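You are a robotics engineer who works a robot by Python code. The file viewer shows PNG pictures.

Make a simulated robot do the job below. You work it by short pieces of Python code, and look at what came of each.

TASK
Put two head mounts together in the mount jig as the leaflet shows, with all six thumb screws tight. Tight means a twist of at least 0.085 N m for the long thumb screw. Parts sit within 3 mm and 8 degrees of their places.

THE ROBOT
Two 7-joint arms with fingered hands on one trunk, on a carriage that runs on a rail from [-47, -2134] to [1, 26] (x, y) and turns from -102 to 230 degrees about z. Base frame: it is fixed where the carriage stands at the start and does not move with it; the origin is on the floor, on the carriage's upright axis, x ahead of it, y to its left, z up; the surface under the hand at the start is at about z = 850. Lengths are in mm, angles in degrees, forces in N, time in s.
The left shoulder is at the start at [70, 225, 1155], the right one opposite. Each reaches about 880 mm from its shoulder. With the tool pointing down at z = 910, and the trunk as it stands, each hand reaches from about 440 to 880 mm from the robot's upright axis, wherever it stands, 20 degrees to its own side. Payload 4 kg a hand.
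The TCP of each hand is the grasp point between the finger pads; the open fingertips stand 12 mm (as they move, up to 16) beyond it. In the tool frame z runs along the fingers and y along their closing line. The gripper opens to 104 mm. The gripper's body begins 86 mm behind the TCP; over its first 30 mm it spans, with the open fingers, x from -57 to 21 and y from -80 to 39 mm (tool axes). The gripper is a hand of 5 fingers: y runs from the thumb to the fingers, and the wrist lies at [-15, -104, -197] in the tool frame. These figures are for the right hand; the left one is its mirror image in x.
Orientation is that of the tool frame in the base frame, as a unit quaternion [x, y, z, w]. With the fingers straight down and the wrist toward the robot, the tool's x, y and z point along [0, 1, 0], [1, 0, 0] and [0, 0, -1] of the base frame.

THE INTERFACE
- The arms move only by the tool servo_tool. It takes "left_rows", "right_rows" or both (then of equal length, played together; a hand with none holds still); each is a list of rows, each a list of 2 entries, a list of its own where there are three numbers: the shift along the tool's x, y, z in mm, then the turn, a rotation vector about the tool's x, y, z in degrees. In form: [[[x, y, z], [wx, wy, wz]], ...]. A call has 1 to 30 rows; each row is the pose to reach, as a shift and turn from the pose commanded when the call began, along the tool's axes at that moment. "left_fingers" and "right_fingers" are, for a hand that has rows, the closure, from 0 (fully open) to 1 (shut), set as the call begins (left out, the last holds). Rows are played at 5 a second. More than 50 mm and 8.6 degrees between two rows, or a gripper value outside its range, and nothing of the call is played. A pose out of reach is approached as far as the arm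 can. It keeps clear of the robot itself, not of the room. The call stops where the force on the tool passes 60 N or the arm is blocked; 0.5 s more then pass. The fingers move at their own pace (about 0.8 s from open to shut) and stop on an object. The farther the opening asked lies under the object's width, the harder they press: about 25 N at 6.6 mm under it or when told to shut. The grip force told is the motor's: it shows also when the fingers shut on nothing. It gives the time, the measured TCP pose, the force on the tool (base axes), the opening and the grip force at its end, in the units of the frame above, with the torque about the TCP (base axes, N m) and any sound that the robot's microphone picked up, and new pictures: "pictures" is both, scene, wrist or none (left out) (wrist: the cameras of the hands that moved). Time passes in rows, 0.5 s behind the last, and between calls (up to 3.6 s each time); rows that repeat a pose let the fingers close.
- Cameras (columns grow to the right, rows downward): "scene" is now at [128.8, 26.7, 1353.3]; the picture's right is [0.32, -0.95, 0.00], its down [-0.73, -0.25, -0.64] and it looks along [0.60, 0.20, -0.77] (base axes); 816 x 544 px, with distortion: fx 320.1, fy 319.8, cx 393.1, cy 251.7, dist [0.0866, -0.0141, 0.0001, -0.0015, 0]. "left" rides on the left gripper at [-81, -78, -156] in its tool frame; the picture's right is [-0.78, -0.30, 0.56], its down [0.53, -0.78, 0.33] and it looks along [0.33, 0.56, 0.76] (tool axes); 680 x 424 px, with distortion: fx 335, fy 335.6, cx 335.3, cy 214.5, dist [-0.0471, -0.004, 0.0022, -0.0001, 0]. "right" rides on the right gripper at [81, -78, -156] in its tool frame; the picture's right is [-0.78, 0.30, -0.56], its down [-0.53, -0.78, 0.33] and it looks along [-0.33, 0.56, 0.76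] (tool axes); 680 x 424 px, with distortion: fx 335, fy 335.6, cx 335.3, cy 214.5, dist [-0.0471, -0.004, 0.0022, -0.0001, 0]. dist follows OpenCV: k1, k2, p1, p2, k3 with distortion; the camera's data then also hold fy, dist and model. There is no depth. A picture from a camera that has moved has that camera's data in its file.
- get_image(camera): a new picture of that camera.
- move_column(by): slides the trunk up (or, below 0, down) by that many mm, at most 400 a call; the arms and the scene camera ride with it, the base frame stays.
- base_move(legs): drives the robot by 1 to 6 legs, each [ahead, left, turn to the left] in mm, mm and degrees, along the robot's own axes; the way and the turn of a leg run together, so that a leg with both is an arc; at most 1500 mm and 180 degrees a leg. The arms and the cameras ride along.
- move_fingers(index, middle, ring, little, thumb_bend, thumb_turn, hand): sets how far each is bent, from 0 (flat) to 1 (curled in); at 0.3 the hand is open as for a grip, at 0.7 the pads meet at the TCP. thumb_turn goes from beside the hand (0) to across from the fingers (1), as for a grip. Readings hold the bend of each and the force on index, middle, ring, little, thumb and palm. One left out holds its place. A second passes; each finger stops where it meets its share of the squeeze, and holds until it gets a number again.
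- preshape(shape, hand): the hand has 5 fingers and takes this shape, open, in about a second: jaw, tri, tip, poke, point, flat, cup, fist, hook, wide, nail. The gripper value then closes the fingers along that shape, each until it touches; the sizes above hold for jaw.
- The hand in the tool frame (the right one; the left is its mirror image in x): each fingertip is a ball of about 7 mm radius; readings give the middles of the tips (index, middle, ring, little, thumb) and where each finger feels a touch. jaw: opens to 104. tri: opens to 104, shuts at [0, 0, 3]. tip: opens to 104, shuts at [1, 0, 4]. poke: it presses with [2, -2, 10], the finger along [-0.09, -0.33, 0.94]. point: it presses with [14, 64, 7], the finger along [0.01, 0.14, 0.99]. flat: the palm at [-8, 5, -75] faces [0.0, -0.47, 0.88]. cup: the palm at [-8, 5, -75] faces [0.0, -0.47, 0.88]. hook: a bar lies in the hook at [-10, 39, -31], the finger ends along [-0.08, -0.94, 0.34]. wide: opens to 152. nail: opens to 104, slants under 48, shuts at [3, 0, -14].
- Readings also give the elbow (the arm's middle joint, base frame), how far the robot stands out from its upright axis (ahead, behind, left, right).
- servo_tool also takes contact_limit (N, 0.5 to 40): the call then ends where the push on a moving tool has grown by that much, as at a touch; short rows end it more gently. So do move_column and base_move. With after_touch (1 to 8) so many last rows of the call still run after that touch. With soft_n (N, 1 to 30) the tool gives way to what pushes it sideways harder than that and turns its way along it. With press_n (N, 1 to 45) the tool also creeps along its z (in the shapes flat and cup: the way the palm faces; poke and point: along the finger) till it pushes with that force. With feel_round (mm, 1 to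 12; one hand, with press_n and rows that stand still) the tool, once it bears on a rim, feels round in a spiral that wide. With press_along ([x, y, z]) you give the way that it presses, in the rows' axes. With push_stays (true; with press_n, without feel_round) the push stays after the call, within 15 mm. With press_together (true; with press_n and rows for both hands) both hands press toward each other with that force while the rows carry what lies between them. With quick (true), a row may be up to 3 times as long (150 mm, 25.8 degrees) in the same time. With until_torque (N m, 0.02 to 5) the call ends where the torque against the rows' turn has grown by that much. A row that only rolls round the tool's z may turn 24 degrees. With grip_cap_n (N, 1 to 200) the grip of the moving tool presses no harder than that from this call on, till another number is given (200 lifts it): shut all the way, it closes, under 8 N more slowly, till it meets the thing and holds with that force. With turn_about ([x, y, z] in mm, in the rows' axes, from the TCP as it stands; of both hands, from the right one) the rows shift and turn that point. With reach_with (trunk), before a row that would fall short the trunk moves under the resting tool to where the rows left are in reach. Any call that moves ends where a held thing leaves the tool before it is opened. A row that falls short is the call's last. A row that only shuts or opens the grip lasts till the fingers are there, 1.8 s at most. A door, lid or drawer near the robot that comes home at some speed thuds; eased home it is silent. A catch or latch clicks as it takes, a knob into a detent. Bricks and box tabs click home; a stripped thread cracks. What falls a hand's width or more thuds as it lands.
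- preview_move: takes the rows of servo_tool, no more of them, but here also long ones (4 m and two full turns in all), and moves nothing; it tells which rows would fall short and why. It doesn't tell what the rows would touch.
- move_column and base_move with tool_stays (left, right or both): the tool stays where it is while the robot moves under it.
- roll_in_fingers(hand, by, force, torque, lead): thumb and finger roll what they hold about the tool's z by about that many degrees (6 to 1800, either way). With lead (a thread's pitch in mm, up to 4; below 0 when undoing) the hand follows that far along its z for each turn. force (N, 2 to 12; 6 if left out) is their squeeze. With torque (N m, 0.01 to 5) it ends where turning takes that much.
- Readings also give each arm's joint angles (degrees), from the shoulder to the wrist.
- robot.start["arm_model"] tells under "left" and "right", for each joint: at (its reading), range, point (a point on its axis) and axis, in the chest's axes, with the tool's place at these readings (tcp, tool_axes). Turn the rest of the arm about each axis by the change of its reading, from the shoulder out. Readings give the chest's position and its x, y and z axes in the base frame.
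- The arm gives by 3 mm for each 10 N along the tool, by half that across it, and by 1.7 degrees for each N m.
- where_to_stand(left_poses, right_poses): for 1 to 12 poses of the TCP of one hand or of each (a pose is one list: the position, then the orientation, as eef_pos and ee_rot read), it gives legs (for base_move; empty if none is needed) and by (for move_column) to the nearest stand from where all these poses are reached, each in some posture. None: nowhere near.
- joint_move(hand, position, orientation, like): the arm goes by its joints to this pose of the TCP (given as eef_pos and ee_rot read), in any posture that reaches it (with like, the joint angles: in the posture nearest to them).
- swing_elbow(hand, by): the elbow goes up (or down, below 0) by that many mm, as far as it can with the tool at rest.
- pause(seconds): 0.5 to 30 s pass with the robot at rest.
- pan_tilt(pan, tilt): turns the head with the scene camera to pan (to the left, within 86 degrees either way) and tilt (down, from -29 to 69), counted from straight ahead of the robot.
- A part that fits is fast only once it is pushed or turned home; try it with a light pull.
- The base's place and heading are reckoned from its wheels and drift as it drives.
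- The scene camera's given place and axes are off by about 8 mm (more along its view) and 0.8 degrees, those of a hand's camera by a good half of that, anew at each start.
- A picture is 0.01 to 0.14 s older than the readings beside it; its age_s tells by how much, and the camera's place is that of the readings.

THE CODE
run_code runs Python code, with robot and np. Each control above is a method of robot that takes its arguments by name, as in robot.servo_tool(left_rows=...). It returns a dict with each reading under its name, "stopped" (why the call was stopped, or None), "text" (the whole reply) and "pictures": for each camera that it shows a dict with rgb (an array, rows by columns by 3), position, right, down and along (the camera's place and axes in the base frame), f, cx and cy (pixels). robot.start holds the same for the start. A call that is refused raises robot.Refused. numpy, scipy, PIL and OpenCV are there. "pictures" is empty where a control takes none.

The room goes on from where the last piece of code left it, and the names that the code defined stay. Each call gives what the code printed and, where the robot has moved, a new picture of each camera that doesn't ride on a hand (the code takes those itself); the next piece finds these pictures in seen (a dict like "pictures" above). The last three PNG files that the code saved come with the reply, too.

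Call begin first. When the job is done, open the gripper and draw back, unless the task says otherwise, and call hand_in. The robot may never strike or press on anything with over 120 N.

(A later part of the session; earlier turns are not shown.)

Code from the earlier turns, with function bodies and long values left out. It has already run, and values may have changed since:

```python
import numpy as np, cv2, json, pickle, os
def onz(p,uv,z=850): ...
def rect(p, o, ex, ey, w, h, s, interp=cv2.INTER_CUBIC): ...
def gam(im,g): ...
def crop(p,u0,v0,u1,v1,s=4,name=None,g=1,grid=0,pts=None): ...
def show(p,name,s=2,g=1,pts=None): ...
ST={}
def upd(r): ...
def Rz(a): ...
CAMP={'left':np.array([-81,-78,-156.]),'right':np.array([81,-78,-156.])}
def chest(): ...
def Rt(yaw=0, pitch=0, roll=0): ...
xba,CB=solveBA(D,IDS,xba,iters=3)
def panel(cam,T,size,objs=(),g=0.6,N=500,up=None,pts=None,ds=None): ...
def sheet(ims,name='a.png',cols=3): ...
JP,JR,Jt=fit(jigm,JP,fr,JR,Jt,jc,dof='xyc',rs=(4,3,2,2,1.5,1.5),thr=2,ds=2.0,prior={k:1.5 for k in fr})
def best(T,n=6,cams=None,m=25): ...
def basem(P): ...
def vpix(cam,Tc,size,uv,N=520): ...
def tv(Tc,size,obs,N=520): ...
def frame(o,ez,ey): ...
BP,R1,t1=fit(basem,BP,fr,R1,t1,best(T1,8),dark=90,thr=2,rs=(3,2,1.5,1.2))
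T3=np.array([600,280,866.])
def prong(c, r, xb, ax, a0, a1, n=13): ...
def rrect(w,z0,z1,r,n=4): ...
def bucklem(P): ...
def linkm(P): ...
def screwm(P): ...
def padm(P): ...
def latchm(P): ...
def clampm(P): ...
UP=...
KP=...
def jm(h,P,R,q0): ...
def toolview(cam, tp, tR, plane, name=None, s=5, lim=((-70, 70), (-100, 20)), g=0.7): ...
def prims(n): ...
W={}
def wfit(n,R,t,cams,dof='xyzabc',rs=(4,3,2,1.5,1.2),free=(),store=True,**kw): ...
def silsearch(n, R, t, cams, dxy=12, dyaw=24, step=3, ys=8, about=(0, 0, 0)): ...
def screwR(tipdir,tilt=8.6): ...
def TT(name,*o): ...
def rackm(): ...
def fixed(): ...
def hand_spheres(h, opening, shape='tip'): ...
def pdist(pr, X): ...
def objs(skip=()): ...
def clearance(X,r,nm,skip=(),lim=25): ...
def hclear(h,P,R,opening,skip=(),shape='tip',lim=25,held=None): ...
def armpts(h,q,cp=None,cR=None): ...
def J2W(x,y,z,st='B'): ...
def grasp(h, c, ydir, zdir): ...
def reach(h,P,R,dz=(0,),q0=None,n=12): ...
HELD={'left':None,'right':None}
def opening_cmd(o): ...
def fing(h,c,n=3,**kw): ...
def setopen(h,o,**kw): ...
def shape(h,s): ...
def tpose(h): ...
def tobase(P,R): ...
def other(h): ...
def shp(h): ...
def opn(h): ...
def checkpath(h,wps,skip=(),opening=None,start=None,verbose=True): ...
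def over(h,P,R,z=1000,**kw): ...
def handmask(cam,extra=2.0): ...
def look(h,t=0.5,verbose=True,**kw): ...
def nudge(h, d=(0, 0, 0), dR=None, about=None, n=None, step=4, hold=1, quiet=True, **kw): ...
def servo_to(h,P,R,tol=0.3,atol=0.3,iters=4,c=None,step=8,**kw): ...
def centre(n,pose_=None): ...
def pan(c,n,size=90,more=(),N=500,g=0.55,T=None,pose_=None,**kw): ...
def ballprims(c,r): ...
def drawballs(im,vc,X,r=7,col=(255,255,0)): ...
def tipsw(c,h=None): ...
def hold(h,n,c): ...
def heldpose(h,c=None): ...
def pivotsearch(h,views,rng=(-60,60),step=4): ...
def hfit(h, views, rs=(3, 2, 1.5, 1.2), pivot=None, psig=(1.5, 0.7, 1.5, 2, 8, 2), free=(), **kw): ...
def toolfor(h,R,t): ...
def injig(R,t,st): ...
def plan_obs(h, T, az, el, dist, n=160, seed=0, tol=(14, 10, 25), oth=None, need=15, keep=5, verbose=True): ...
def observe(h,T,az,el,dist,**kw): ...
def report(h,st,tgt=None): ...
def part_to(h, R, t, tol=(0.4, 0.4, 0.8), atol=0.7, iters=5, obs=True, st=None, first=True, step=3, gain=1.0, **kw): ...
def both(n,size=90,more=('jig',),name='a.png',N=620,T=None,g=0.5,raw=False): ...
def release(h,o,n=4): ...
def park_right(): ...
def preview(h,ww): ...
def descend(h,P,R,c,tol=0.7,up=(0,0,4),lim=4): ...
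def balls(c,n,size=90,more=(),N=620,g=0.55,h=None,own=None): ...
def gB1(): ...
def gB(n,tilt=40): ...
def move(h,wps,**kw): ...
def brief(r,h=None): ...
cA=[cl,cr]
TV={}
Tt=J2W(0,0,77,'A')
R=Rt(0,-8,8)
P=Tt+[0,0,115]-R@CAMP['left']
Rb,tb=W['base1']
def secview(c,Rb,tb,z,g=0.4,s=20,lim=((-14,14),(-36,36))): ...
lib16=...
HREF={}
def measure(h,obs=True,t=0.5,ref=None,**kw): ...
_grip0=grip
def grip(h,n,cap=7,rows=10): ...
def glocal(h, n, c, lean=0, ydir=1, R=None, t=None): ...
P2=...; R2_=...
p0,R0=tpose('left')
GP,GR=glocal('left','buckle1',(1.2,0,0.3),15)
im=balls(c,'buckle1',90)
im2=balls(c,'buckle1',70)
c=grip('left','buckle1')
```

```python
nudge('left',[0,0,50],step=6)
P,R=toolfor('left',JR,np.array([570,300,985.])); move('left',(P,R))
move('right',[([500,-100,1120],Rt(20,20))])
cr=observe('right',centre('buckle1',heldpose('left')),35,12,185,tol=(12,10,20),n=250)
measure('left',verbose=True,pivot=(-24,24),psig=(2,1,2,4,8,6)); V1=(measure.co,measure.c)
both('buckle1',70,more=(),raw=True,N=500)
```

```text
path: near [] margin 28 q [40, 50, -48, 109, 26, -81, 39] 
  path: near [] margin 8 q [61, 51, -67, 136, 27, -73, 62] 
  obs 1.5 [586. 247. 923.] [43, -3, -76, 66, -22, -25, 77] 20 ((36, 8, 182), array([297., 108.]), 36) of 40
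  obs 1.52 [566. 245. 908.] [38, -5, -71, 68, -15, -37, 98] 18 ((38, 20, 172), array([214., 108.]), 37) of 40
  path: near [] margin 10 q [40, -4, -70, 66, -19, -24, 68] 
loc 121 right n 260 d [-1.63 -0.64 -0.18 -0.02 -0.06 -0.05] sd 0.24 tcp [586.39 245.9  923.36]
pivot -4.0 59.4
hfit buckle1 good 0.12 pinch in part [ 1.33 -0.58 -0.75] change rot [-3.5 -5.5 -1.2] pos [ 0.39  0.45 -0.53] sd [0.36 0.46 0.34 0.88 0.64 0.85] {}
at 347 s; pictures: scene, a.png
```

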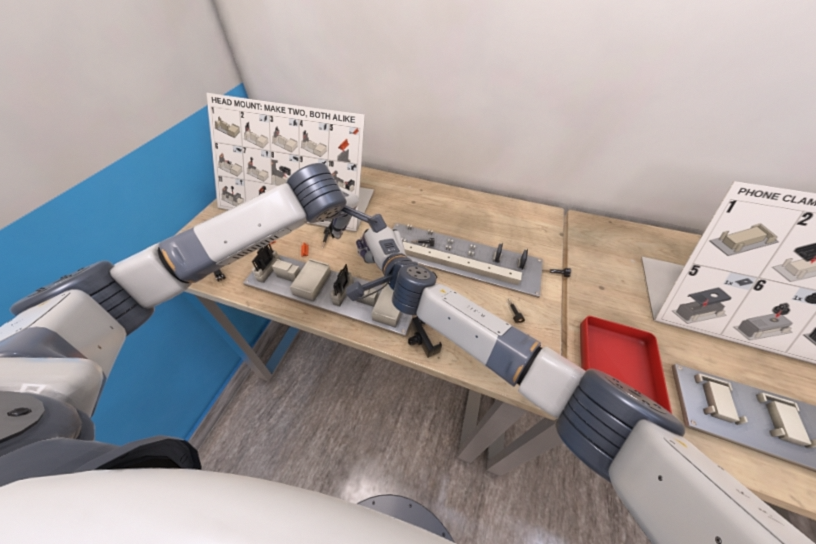

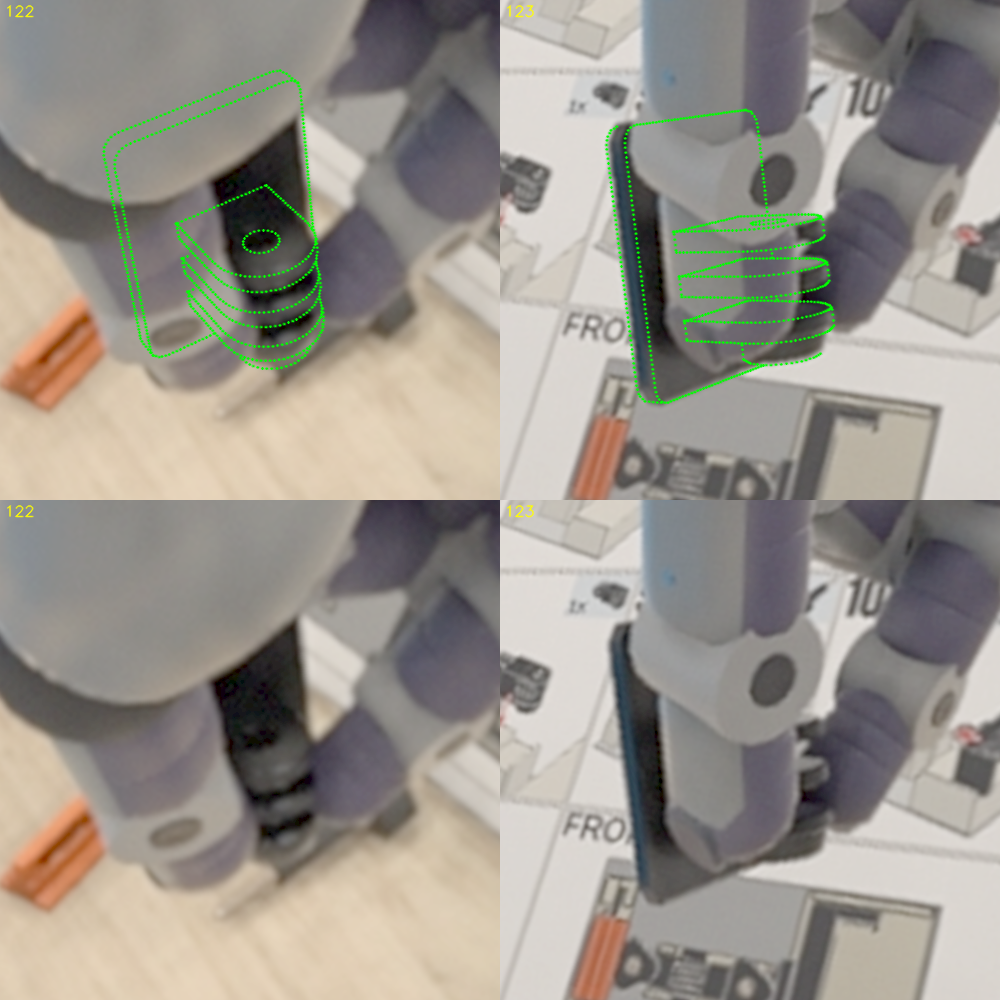

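```python
def spinviews(h,yaws,need=4):
    R0_,t0_=heldpose(h); c0=centre(HELD[h][0],(R0_,t0_)); p0,Rr=tpose(h); out=[]
    for y in yaws:
        try: move(h,(c0+Rz(y)@(p0-c0),Rz(y)@Rr),need=need)
        except RuntimeError as e: print('skip',y,e); continue
        c=look(h,verbose=False); co=look(other(h),0,verbose=False); out.append((co,c)); print('  nloc',c['nloc'],co['nloc'])
    return out
def showviews(h,V,size=60,N=500,name='a.png',g=0.5,raw=False):
    n,Rh,th=HELD[h]; ims=[]
    for v in V:
        co,c=v if isinstance(v,tuple) else (v,v); pz=(c['tR']@Rh,c['tp']+c['tR']@th); ims.append(pan(co,n,size,N=N,pose_=pz,g=g))
    sheet(ims,name,min(4,len(ims)))
V=[V1]+spinviews('left',(55,-55))
hfit('left',V+[V[-1][1]],verbose=True,rs=(3,2,1.5,1.2,1),psig=(2,1,2,4,8,6)); HREF['left']=HELD['left']
showviews('left',V)
```

```text
path: near [] margin 7 q [66, 39, -77, 91, 37, -108, 93] 
  nloc 624 264
  path: near [] margin 3 q [47, 64, -57, 101, 75, -48, -30] 
  nloc 365 263
hfit buckle1 good 0.14 pinch in part [ 1.69 -0.95 -0.62] change rot [ 0.2  0.1 -1. ] pos [0.31 0.37 0.23] sd [0.07 0.12 0.09 0.45 0.28 0.4 ] {}
at 355 s; pictures: scene, a.png
```

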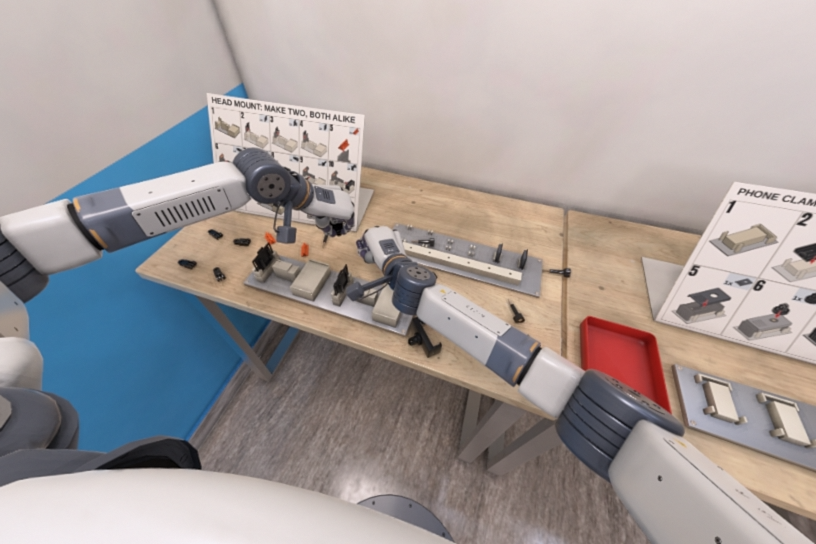

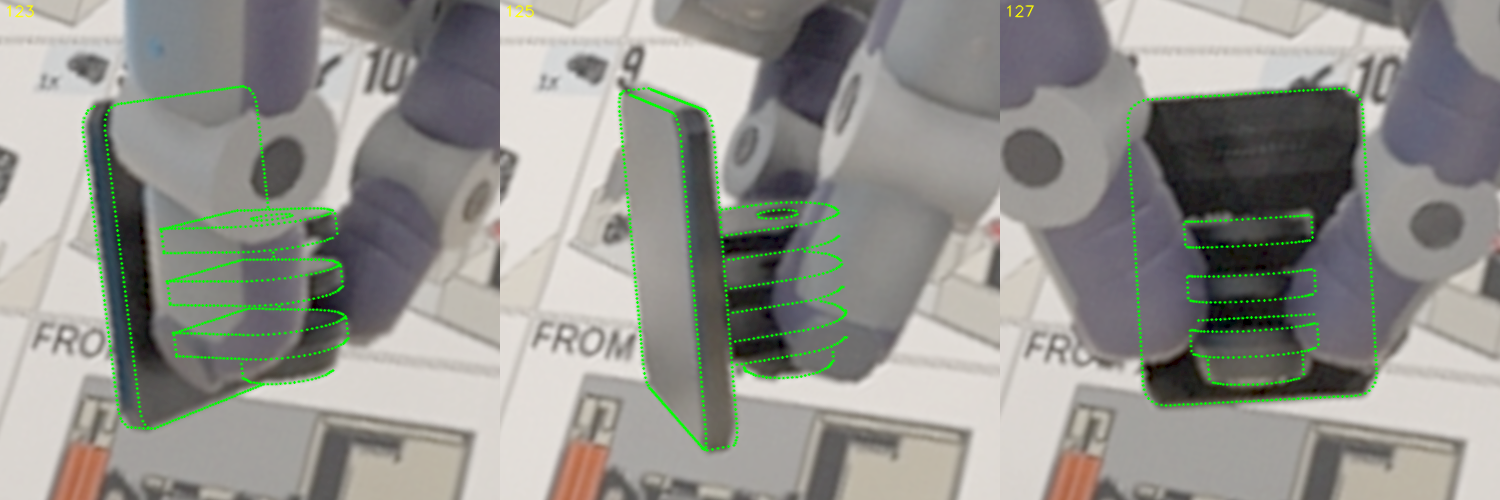

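```python
src=open('lib13.py').read()
src=src.replace("        if d<need+10: continue\n","""        if d<need+10: continue
        s_=np.clip((T-Xo)@v,0,D); los=np.linalg.norm(Xo-(T-s_[:,None]*v),axis=1)-r2
        if (los[np.linalg.norm(Xo-T,axis=1)>45]<lo).any(): continue
""").replace("need=15,keep=5,","need=15,keep=5,lo=12,").replace("for po,Ro in [tpose(o)]+list(oth or []):","for po,Ro in ([tpose(o)] if now else [])+list(oth or []):").replace("def plan_obs(h,T,az,el,dist,","def plan_obs(h,T,az,el,dist,now=True,")
open('lib13b.py','w').write(src); exec(src)
def onbase(b,x,y,z): Rb,tb=W[b]; return Rb,tb+Rb@np.array([x,y,z],float)
p0,R0=tpose('right'); move('right',[(p0+[-30,-110,60],R0),([500,80,1050],Rt(40,25))])
PP,PR=toolfor('left',*onbase('base1',22,0,41+15.4+6))
p0,R0=tpose('left'); move('left',[(p0+[-20,60,30],PR),(PP+[0,-15,55],PR),(PP,PR)])
PF,_=toolfor('left',*onbase('base1',17,0,26))
cr=observe('right',J2W(4,0,77,'A'),55,18,265,tol=(22,12,35),oth=[(PF,PR)],n=500)
measure('left',verbose=True,psig=(0.5,0.3,0.5,1,3,1)); report('left','A')
both('buckle1',80,more=('base1',),T=J2W(8,0,85,'A'))
```

```text
path: near [] margin 22 q [53, 26, -75, 118, 13, -59, 52] 
  path: near [(5.2, 'held', 'base1')] margin 27 q [41, 76, -63, 111, 33, -59, 41] 
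t=361.5 stop=stopped in row 14 (left hand): the held thing left the tool | left p=[496.9, 447.5, 948.2] F=[0.0, 0.0, 1.1] T=[0.02, 0.01, 0.02] open=0.0 grip=6.5 ff=[0.0, 0.0, 0.0, 0.0, 0.1, 0.1]
Traceback (most recent call last):
  File "code64", line 11, in <module>
    p0,R0=tpose('left'); move('left',[(p0+[-20,60,30],PR),(PP+[0,-15,55],PR),(PP,PR)])
                         ~~~~^^^^^^^^^^^^^^^^^^^^^^^^^^^^^^^^^^^^^^^^^^^^^^^^^^^^^^^^^
  File "code56", line 4, in move
    settle(0.5); return _move1(h,wps,**kw)
                        ~~~~~~^^^^^^^^^^^^
RuntimeError: stopped: stopped in row 14 (left hand): the held thing left the tool; the commanded pose is now the measured one
at 361 s; pictures: scene
```

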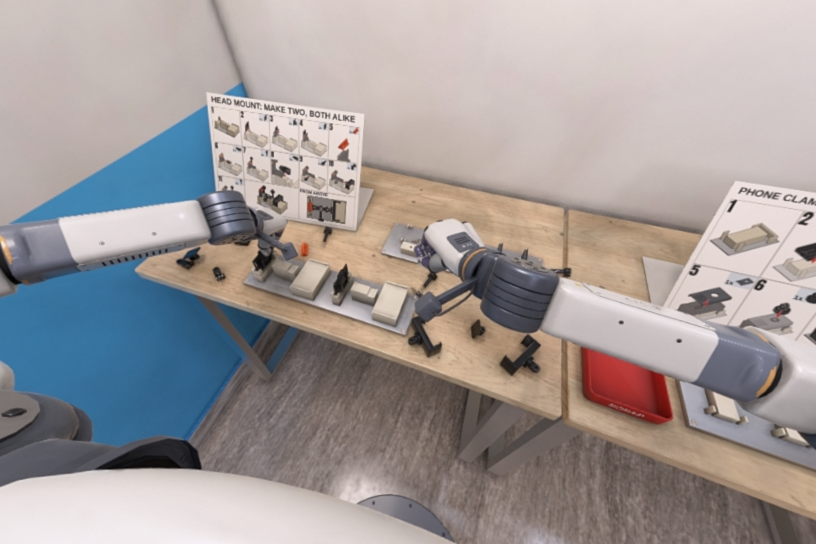

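```python
print(ST['text'][-900:])
HELD['left']=None; S3=seen['scene']; del W['buckle1']
setopen('left',40)
nudge('left',[0,0,60],step=10)
c=look('left')
move('left',[([450,560,1010],Rt(10,10)),([440,690,950],Rt(20,15))]); c2=look('left')
crop(S3,130,200,330,320,s=5,name='a.png',g=0.7); show(c,'b.png'); show(c2,'c.png')
```

```text
09]
right_wrist_force: [-0.3, -0.2, -0.2]
right_wrist_torque: [0.0, -0.01, 0.01]
right_opening: 0.1
right_grip_force: 0.0
right_shape: fist
right_bend: [1.0, 1.0, 1.0, 1.0, 0.86, 0.85]
right_finger forces: [0.1, 0.1, 0.0, 0.0, 0.1, 0.0]
right_fingertips: [[5.5, -6.4, -57.1], [-9.7, -7.2, -58.6], [-24.7, -9.7, -62.9], [-37.5, -10.2, -66.4], [18.8, 17.8, -18.9]]
right_joint angles: [63.3, 27.2, -85.2, 118.0, 13.0, -56.9, 63.9]
right_elbow: [348.7, -365.4, 1172.3]
left joints allow a turn about the tool's z of: [200.0, -80.0]
trunk travel left (down, up): [-805.0, 135.0]
robot x, y, heading: [3.7, 1.7, -0.0]
stands out: [544.0, 228.0, 622.0, 2356.0]
chest position: [0.2, 1.9, 1309.2]
chest axes: [[1.0, 0.0, -0.0003], [0.0, 1.0, -0.0001], [0.0003, 0.0001, 1.0]]
head pan, tilt: [18.7, 50.6]
stopped in row 14 (left hand): the held thing left the tool; the commanded pose is now the measured one
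loc 128 left n 761 d [-1.31  1.14  0.25  0.02 -0.02  0.02] sd 0.12 tcp [ 496.62  446.88 1008.89]
  path: near [] margin 29 q [66, 96, -105, 84, 1, -4, 100] 
loc 129 left n 793 d [ 0.6  -0.   -0.27 -0.02  0.03  0.01] sd 0.08 tcp [441.77 688.21 948.09]
at 369 s; pictures: scene, a.png, b.png, c.png
```

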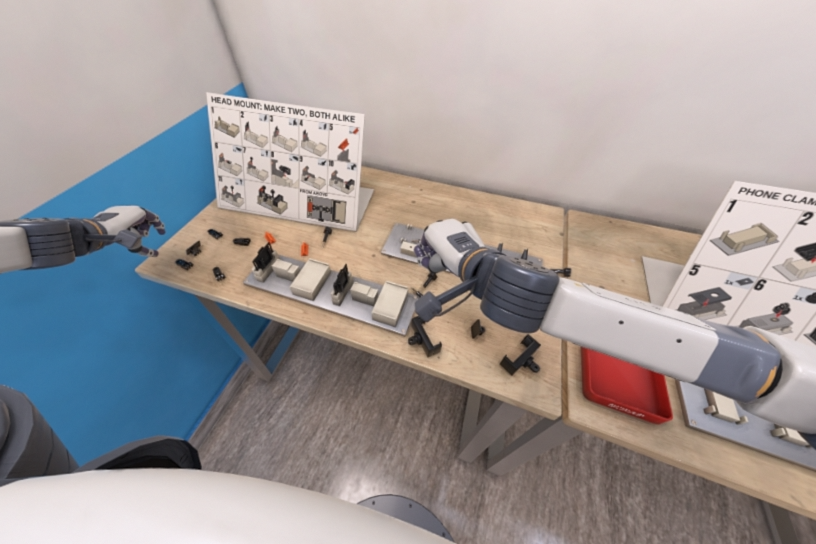

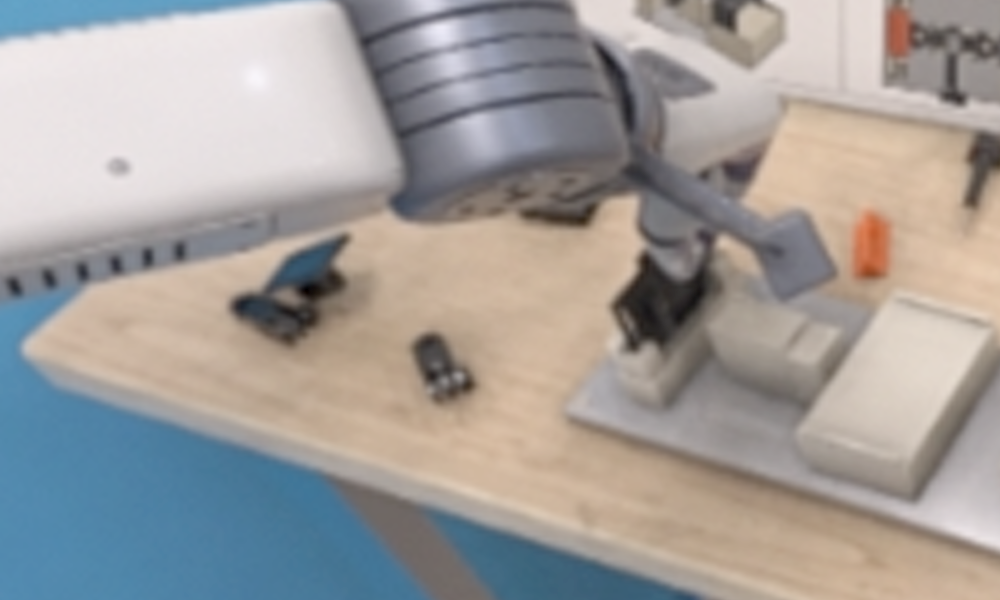

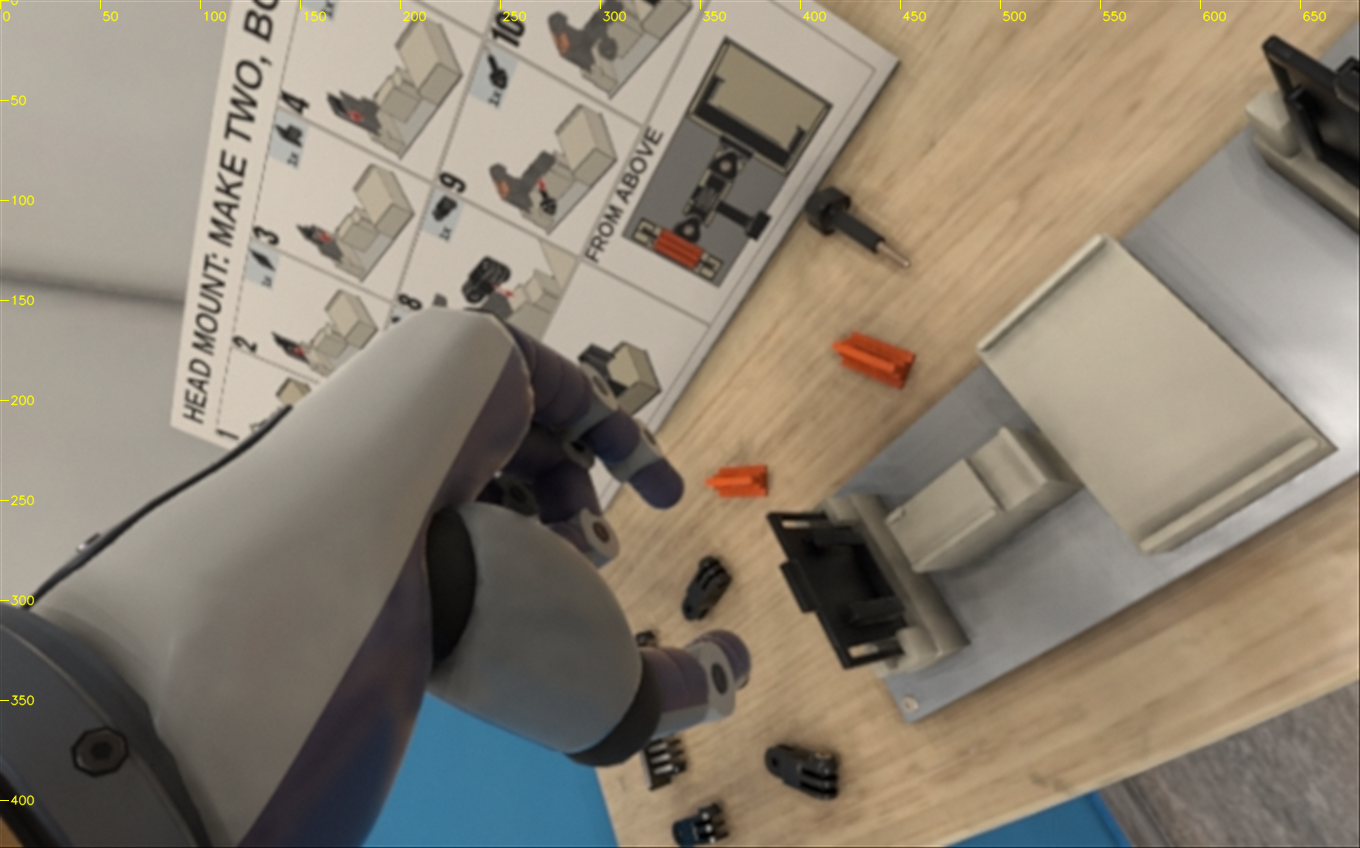

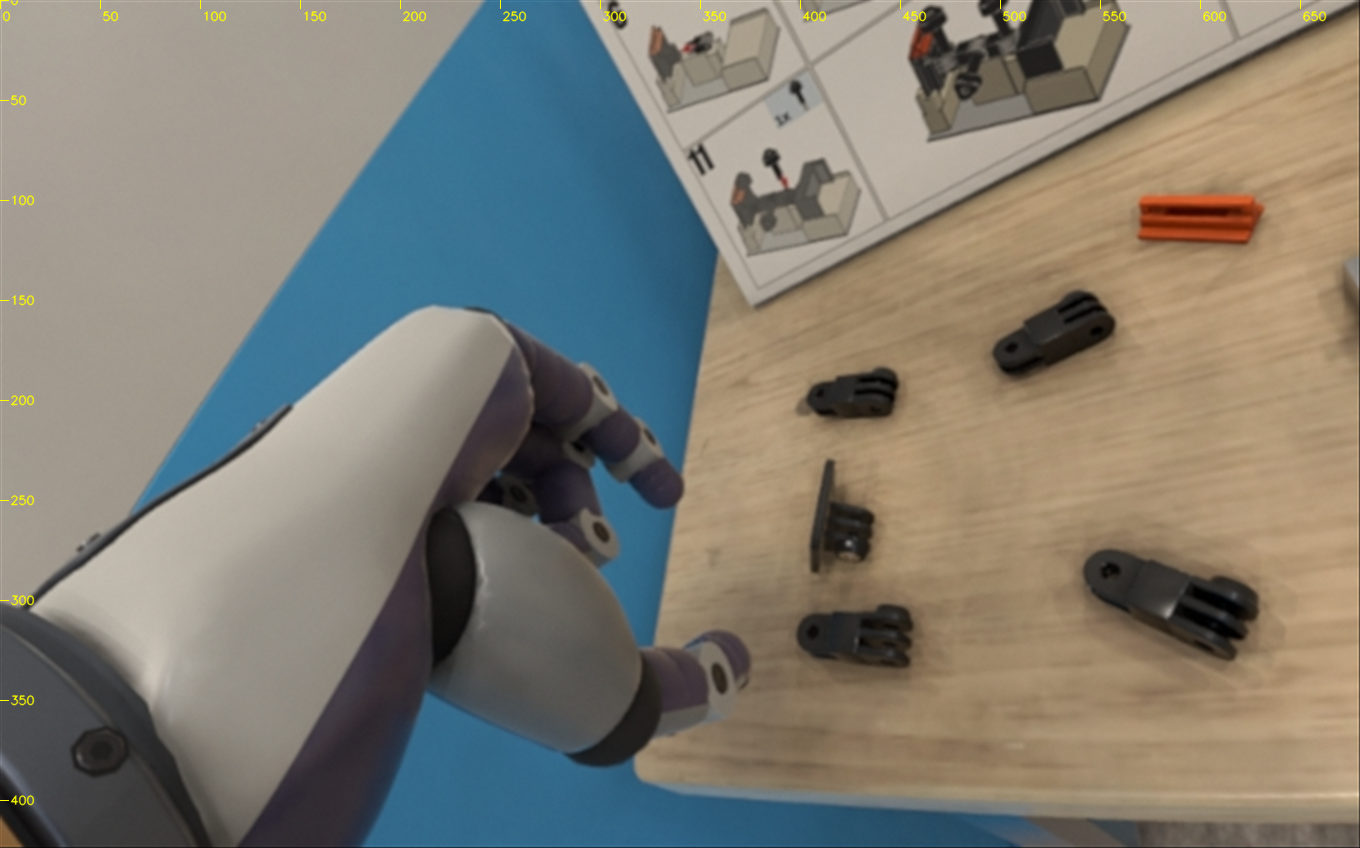

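```python
def park_right():
    p0,R0=tpose('right'); move('right',[(p0+[-20,-60,70],R0),([520,-330,1120],Rt(0,10))])
park_right()
cs=[c,c2]
move('left',([470,700,940],Rt(25,-5,5))); cs.append(look('left')); print(ST['left_joint angles'])
move('left',([410,740,930],Rt(35,5,-10))); cs.append(look('left')); print(ST['left_joint angles'])
X=onz(c2,(419,262),862); print(X)
sheet([panel(k,X,110,g=0.45,N=520) for k in cs[1:]],'a.png',3)
```

```text
path: near [] margin 9 q [61, 80, -62, 126, 50, -61, 53] 
  path: near [] margin 54 q [44, 83, -68, 69, 79, -36, 17] 
loc 130 left n 713 d [ 0.9   1.33  0.13 -0.02  0.03 -0.09] sd 0.09 tcp [470.37 700.64 939.14]
[28.2, 82.9, -47.2, 69.5, 77.5, -39.7, 15.0]
  path: near [] margin 25 q [33, 94, -76, 70, 139, -10, -18] 
loc 131 left n 654 d [ 0.77 -0.02  0.11  0.09  0.02  0.07] sd 0.08 tcp [411.15 739.27 930.5 ]
[23.1, 94.3, -66.7, 70.3, 144.2, -10.2, -22.7]
[495.39 683.59 862.  ]
at 379 s; pictures: scene, a.png
```

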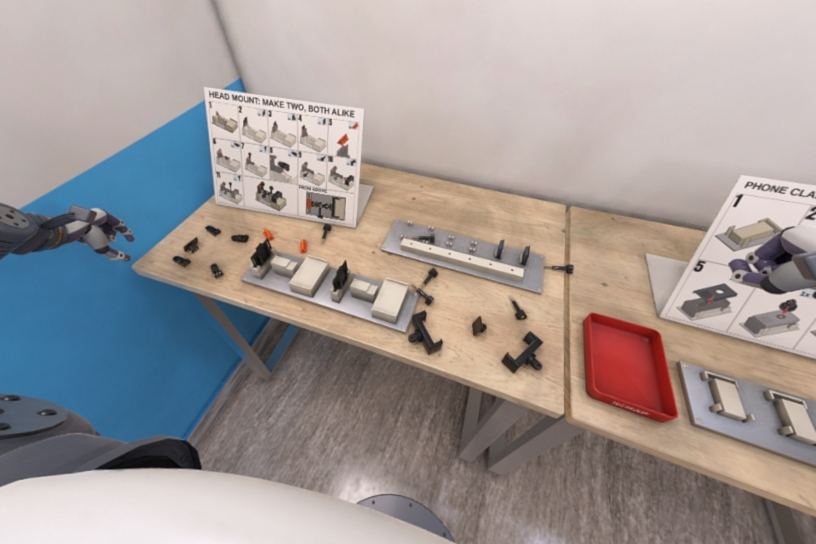

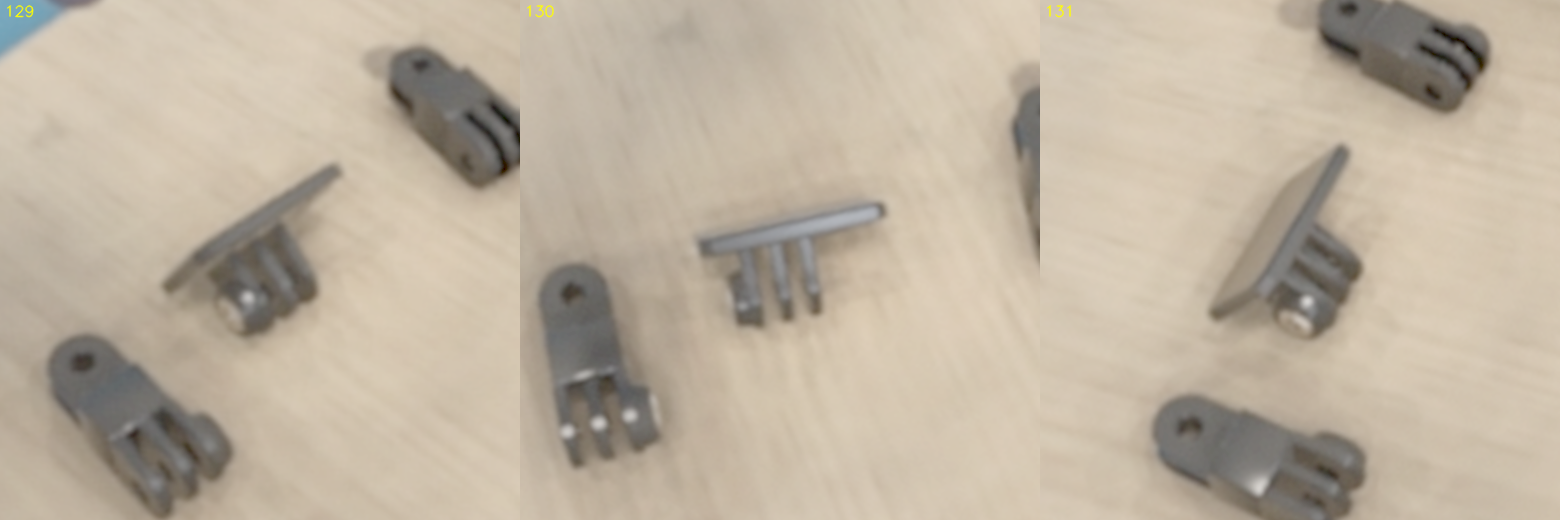

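```python
ez=np.array([1,0,0.]); ex=np.array([0,-np.cos(np.radians(27)),-np.sin(np.radians(27))]); R=np.array([ex,np.cross(ez,ex),ez]).T
R,t=silsearch('buckle1',R,np.array([495,680,858.]),cs[1:],dxy=9,dyaw=24,ys=6); wfit('buckle1',R,t,cs[1:])
R,t=silsearch('link2',*W['link2'],cs[1:],dxy=12,about=(14,0,0)); wfit('link2',R,t,cs[1:],dof='xyc')
wfit('link2',*W['link2'],cs[1:],dof='xyzc',free=['L','e','b0','b1','bw','bh','r','g','nr','nz'],rs=(1.5,1.2),prior={k:0.4 for k in KP})
wfit('base1',*W['base1'],[cs[0]],rs=(3,2,1.5,1.2),psig=[0.7,0.7,0.2,1,1,1]); print(injig(*W['base1'],'A'))
sheet([pan(k,'buckle1',100,more=['link2'],N=520) for k in cs[1:]],'a.png',3)
Rb,tb=W['buckle1']; print(Rb)
def gC(h,Rb,tb,th,sg):
    a=np.radians(th); return grasp(h,tb+Rb@[-13.2,0,17],sg*Rb[:,0],Rb@[0,np.cos(a),-np.sin(a)])
for th in (20,35,45):
  for sg in (1,-1):
    P,R=gC('left',Rb,tb,th,sg); print(th,sg,P.round(),R[:,1],hclear('left',P,R,16)[:5]); reach('left',P,R,(0,-120),n=8)
```

```text
buckle1 fit n=708 good=0.34 rms=0.19 t=[493.54 679.   857.89] eul=[ -89.9   29.  -100.4] sd=[0.17 0.13 0.33 0.41 0.97 0.55]
link2 fit n=651 good=0.28 rms=0.25 t=[452.47 693.82 857.9 ] eul=[  0.    0.  -98.8] sd=[0.12 0.12 0.31]
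link2 fit n=657 good=0.35 rms=0.16 t=[452.55 693.72 858.45] eul=[  0.   0. -99.] sd=[0.13 0.17 0.29 0.27]
   L=27.69(0.22) e=7.76(0.10) b0=8.54(0.36) b1=19.24(0.35) bw=7.53(0.15) bh=7.43(0.36) r=7.52(0.11) g=4.64(0.30) nr=5.55(0.27) nz=11.28(0.22)
base1 fit n=608 good=0.25 rms=0.19 t=[495.35 469.22 886.15] eul=[ -0.1   1.3 -91.2] sd=[0.27 0.46 0.19 0.53 0.37 0.32]
(array([ 1.12, -0.16, 35.61]), array([-0.05,  1.29,  0.09]))
[[-0.16  0.09  0.98]
 [-0.86  0.48 -0.18]
 [-0.48 -0.87  0.  ]]
20 1 [513. 685. 867.] [-0.16 -0.86 -0.48] [(-1.0, 'index', 'table'), (2.0, 'index', 'buckle1'), (4.6, 'index2', 'table'), (5.9, 'thumb', 'buckle1'), (8.6, 'index2', 'buckle1')]
   dz 0 []
   dz -120 []
20 -1 [513. 686. 867.] [0.16 0.86 0.48] [(-3.7, 'wrist', 'base1'), (-0.7, 'thumb', 'table'), (1.9, 'thumb', 'buckle1'), (6.5, 'index', 'buckle1'), (8.6, 'thumb2', 'table')]
   dz 0 [([43, 6, 59, 48, -104, -50, 67], 29, [308, 279, 1058]), ([58, 3, 94, 48, -150, -37, 81], 14, [357, 262, 1114])]
   dz -120 [([60, -4, 79, 69, -118, -38, 47], 19, [369, 221, 1011]), ([75, -4, 103, 69, -159, -27, 69], 5, [400, 222, 1085])]
35 1 [514. 685. 866.] [-0.16 -0.86 -0.48] [(-1.0, 'index', 'table'), (0.1, 'ring', 'link4'), (1.9, 'index', 'buckle1'), (2.3, 'little', 'link4'), (3.5, 'index2', 'table')]
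   dz 0 []
   dz -120 []
35 -1 [514. 686. 867.] [0.16 0.86 0.48] [(-0.8, 'thumb', 'table'), (2.0, 'thumb', 'buckle1'), (6.0, 'thumb2', 'table'), (6.5, 'index', 'buckle1'), (7.6, 'cam', 'leaf')]
   dz 0 []
   dz -120 [([54, 6, 59, 50, -114, -63, 51], 29, [349, 277, 987])]
45 1 [514. 686. 866.] [-0.16 -0.86 -0.48] [(-8.0, 'ring', 'link4'), (-2.7, 'little', 'link4'), (-2.5, 'ring', 'table'), (-0.9, 'index', 'table'), (-0.7, 'little', 'table')]
   dz 0 []
   dz -120 []
45 -1 [514. 686. 866.] [0.16 0.86 0.48] [(-20.4, 'cam', 'leaf'), (-0.8, 'thumb', 'table'), (-0.4, 'cam', 'table'), (2.0, 'thumb', 'buckle1'), (3.7, 'thumb2', 'table')]
   dz 0 []
   dz -120 [([57, 15, 49, 30, -113, -78, 57], 28, [350, 326, 1009])]
at 379 s; pictures: a.png
```

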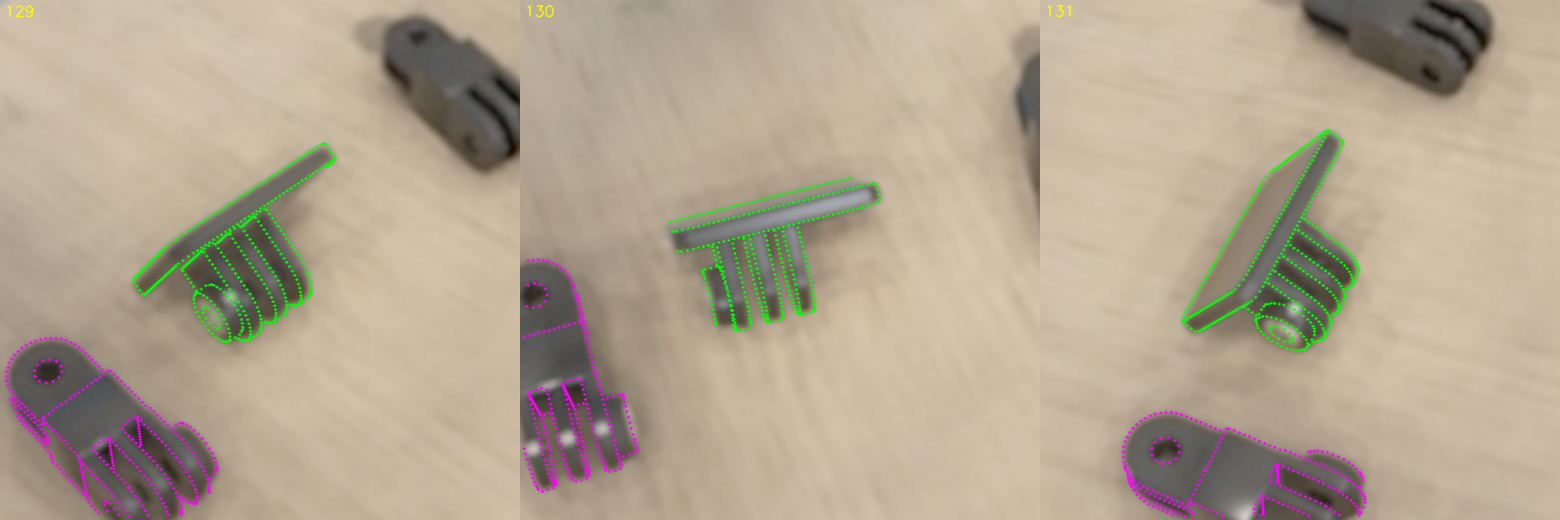

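```python
lib17 = r'''
def grip(h,n,width,cap=7,under=6.0,rows=8):
    # close to a little under the width, so that a slip cannot fling the part
    r=fing(h,opening_cmd(max(0,width-under)),rows,grip_cap_n=cap); brief(r,h); print('   tips',r[h+'_fingertips'][0],r[h+'_fingertips'][4],[l for l in r['text'].split('\n') if l.startswith(h+'_touch')])
    c=look(h,0,verbose=False); hold(h,n,c); HREF[h]=HELD[h]; measure.c=c; measure.co=None; return c
def column(z):
    d=z-chest()[0][2]; r=upd(robot.move_column(by=float(d))); print('column',ST['chest position'],r['stopped'])
'''
open('lib17.py','w').write(lib17); exec(lib17)
def gE(y=-5):
    Rb,tb=W['buckle1']; return grasp('left',tb+Rb@[-13.2,y,3.85],Rb[:,2],[0,-0.1,-1.])
for y in (0,-4,-7):
    P,R=gE(y); print(y,hclear('left',P,R,47)[:5])
reach('left',P,R,(0,-120))
p0,R0=tpose('left'); move('left',[(p0+[20,-40,130],R0),([480,560,1080],Rt(0))]); print(ST['left_joint angles'],ST['chest position'])
```

```text
0 [(1.5, 'thumb', 'link2'), (4.3, 'thumb', 'buckle1'), (4.7, 'index', 'buckle1'), (6.3, 'index', 'table'), (6.7, 'thumb', 'table')]
-4 [(2.5, 'thumb', 'link2'), (4.3, 'thumb', 'buckle1'), (4.7, 'index', 'buckle1'), (9.8, 'index', 'table'), (10.2, 'thumb', 'table')]
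-7 [(3.9, 'thumb', 'link2'), (4.3, 'thumb', 'buckle1'), (4.7, 'index', 'buckle1'), (12.5, 'index', 'table'), (12.8, 'thumb', 'table')]
   dz 0 [([65, 42, 119, 25, -52, -72, -94], 23, [288, 464, 1185]), ([36, 57, -14, 25, 93, -63, -68], 23, [199, 507, 1154])]
   dz -120 [([30, 70, -17, 47, 99, -67, -50], 45, [149, 543, 1082]), ([92, 38, 120, 47, -76, -77, -100], 27, [331, 447, 1178])]
  path: near [] margin 25 q [34, 99, -45, 98, 95, -42, 2] 
[1.5, 112.1, -27.5, 98.3, 113.5, -25.8, -4.6] [-0.4, 0.6, 1297.4]
at 382 s; pictures: scene
```

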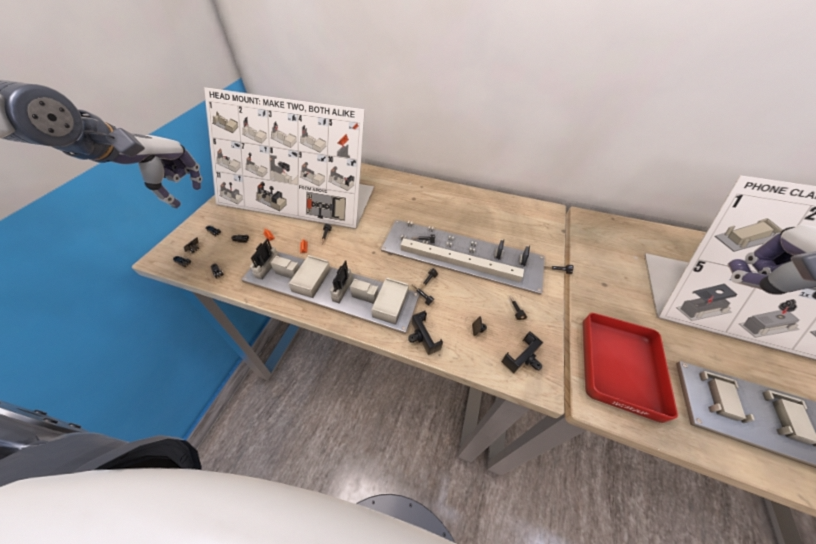

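```python
r=upd(robot.swing_elbow(hand='left',by=-200)); print(ST['left_joint angles'],ST['left_elbow'])
column(1240); setopen('left',47)
GP,GR=gE(-7)
move('left',[(GP+[0,0,120],GR),(GP+[0,0,35],GR)],step=20); print(ST['left_joint angles'])
c=look('left'); wfit('buckle1',*W['buckle1'],cs[1:]+[c],rs=(2,1.5,1.2)); GP,GR=gE(-7); im=balls(c,'buckle1',90)
c=descend('left',GP,GR,c); im2=balls(c,'buckle1',80)
c=grip('left','buckle1',38.5,cap=6); sheet([im,im2,balls(c,'buckle1',80)],'a.png',3)
```

```text
[111.1, 97.0, -110.6, 98.4, 85.9, -53.5, 2.6] [46.8, 563.7, 1272.9]
column [0.1, -1.0, 1235.8] None
  path: near [] margin 38 q [49, 75, -59, 44, 124, -57, -57] 
[80.5, 75.8, -110.0, 44.3, 148.6, -50.5, -63.8]
loc 132 left n 698 d [ 0.83  0.44  0.96  0.14 -0.02 -0.04] sd 0.08 tcp [500.98 684.54 909.68]
buckle1 fit n=931 good=0.35 rms=0.20 t=[493.48 678.95 857.96] eul=[ -90.    29.2 -100.3] sd=[0.15 0.11 0.31 0.36 0.81 0.46]
   servo 133 n 585 err [ 1.21 -0.85 -2.66] 0.3
   servo 134 n 568 err [ 0.02 -0.4  -0.41] 0.3
t=398.2 stop=None | left p=[500.1, 688.1, 874.7] F=[0.5, -0.5, 0.4] T=[0.03, -0.01, -0.04] open=33.3 grip=3.7 ff=[4.7, 0.0, 0.0, 0.1, 4.6, 0.1]
   mean F [-0.05, -0.02, 0.2]
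   tips [0.5, 25.1, 4.5] [0.4, -24.6, 2.4] ['left_touch: [[0.5, 19.9, 4.8], -, -, -, [0.4, -19.0, 2.7]]']
at 398 s; pictures: scene, a.png
```

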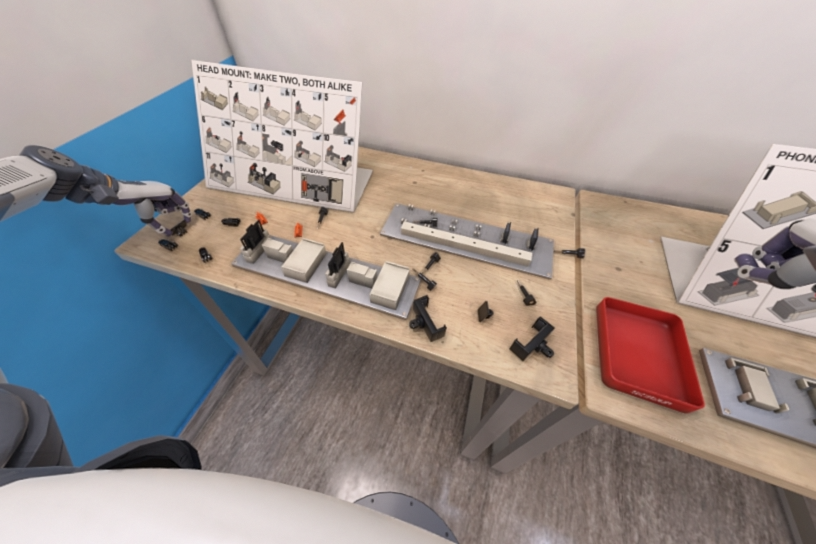

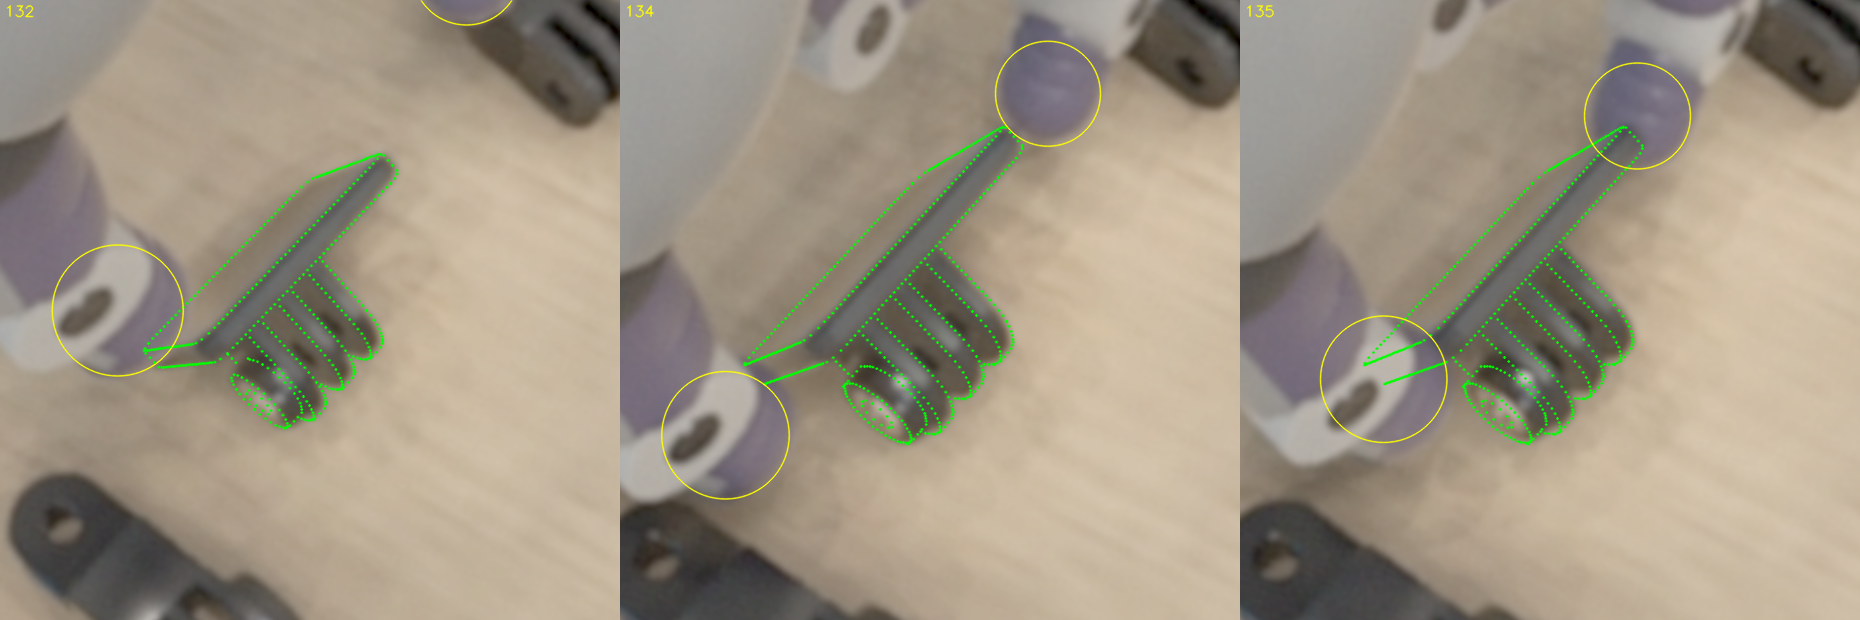

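```python
def putdown(h,R,t,o,lim=1.5,lift=35,obs=False):
    part_to(h,R,np.array(t)+[0,0,3.5],tol=(2,2,1.5),atol=2,obs=obs,iters=3)
    r=nudge(h,[0,0,-6],step=1.2,contact_limit=lim,quiet=False)
    measure(h,obs); n=HELD[h][0]; print('  at',W[n][1].round(1))
    release(h,o); 
    if lift: nudge(h,[0,0,lift],step=7)
Rb0,tb0=W['buckle1']; nudge('left',[0,0,40],step=6); measure('left',False,verbose=True)
Rf=Rz(-78)@Rb0; tf=np.array([595,290,tb0[2]]); PP,PR=toolfor('left',Rf,tf); p0,R0=tpose('left')
move('left',[(p0+[10,-20,70],R0),([560,450,1000],Rz(-20)@R0),(PP+[0,0,100],PR),(PP+[0,0,30],PR)],step=20,astep=5); print(ST['left_joint angles'])
putdown('left',Rf,tf,48)
c=look('left'); wfit('buckle1',Rf,np.r_[W['buckle1'][1][:2],tb0[2]],[c],dof='xyc'); sheet([balls(c,'buckle1',90)],'a.png',1)
```

```text
hfit buckle1 good 0.24 pinch in part [-14.03  -7.38   4.07] change rot [0.  0.4 0.1] pos [-0.18 -0.    0.14] sd [0.25 0.08 0.43 0.29 0.49 0.28] {}
  path: near [] margin 25 q [64, 39, -61, 53, 105, -86, -79] 
[74.1, 41.6, -86.1, 53.2, 122.6, -76.9, -82.9]
   part err (jig axes) [  0.08  -0.15 -23.78] 1.21
   part err (jig axes) [ 0.5  -0.1  -1.33] 0.74
t=414.3 stop=stopped in row 6 (left hand): the force on the tool changed by as much as was asked | left p=[603.4, 286.1, 873.7] F=[0.3, 1.2, 0.1] T=[-0.01, 0.01, 0.02] open=36.5 grip=6.3 ff=[5.8, 0.1, 0.1, 0.0, 6.1, 0.1]
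  at [595.3 290.9 858.2]
t=416.8 stop=None | left p=[603.5, 286.1, 873.4] F=[0.6, -1.1, 0.6] T=[-0.02, 0.03, -0.05] open=47.5 grip=0.1 ff=[0.0, 0.0, 0.0, 0.0, 0.1, 0.0]
   mean F [-0.15, -0.11, 0.06]
loc 140 left n 355 d [ 1.68 -0.12 -0.09  0.02  0.02 -0.09] sd 0.08 tcp [604.64 288.   909.86]
buckle1 fit n=257 good=0.35 rms=0.18 t=[595.32 290.12 857.96] eul=[ -90.    29.2 -178.9] sd=[0.11 0.14 0.49]
at 419 s; pictures: scene, a.png
```

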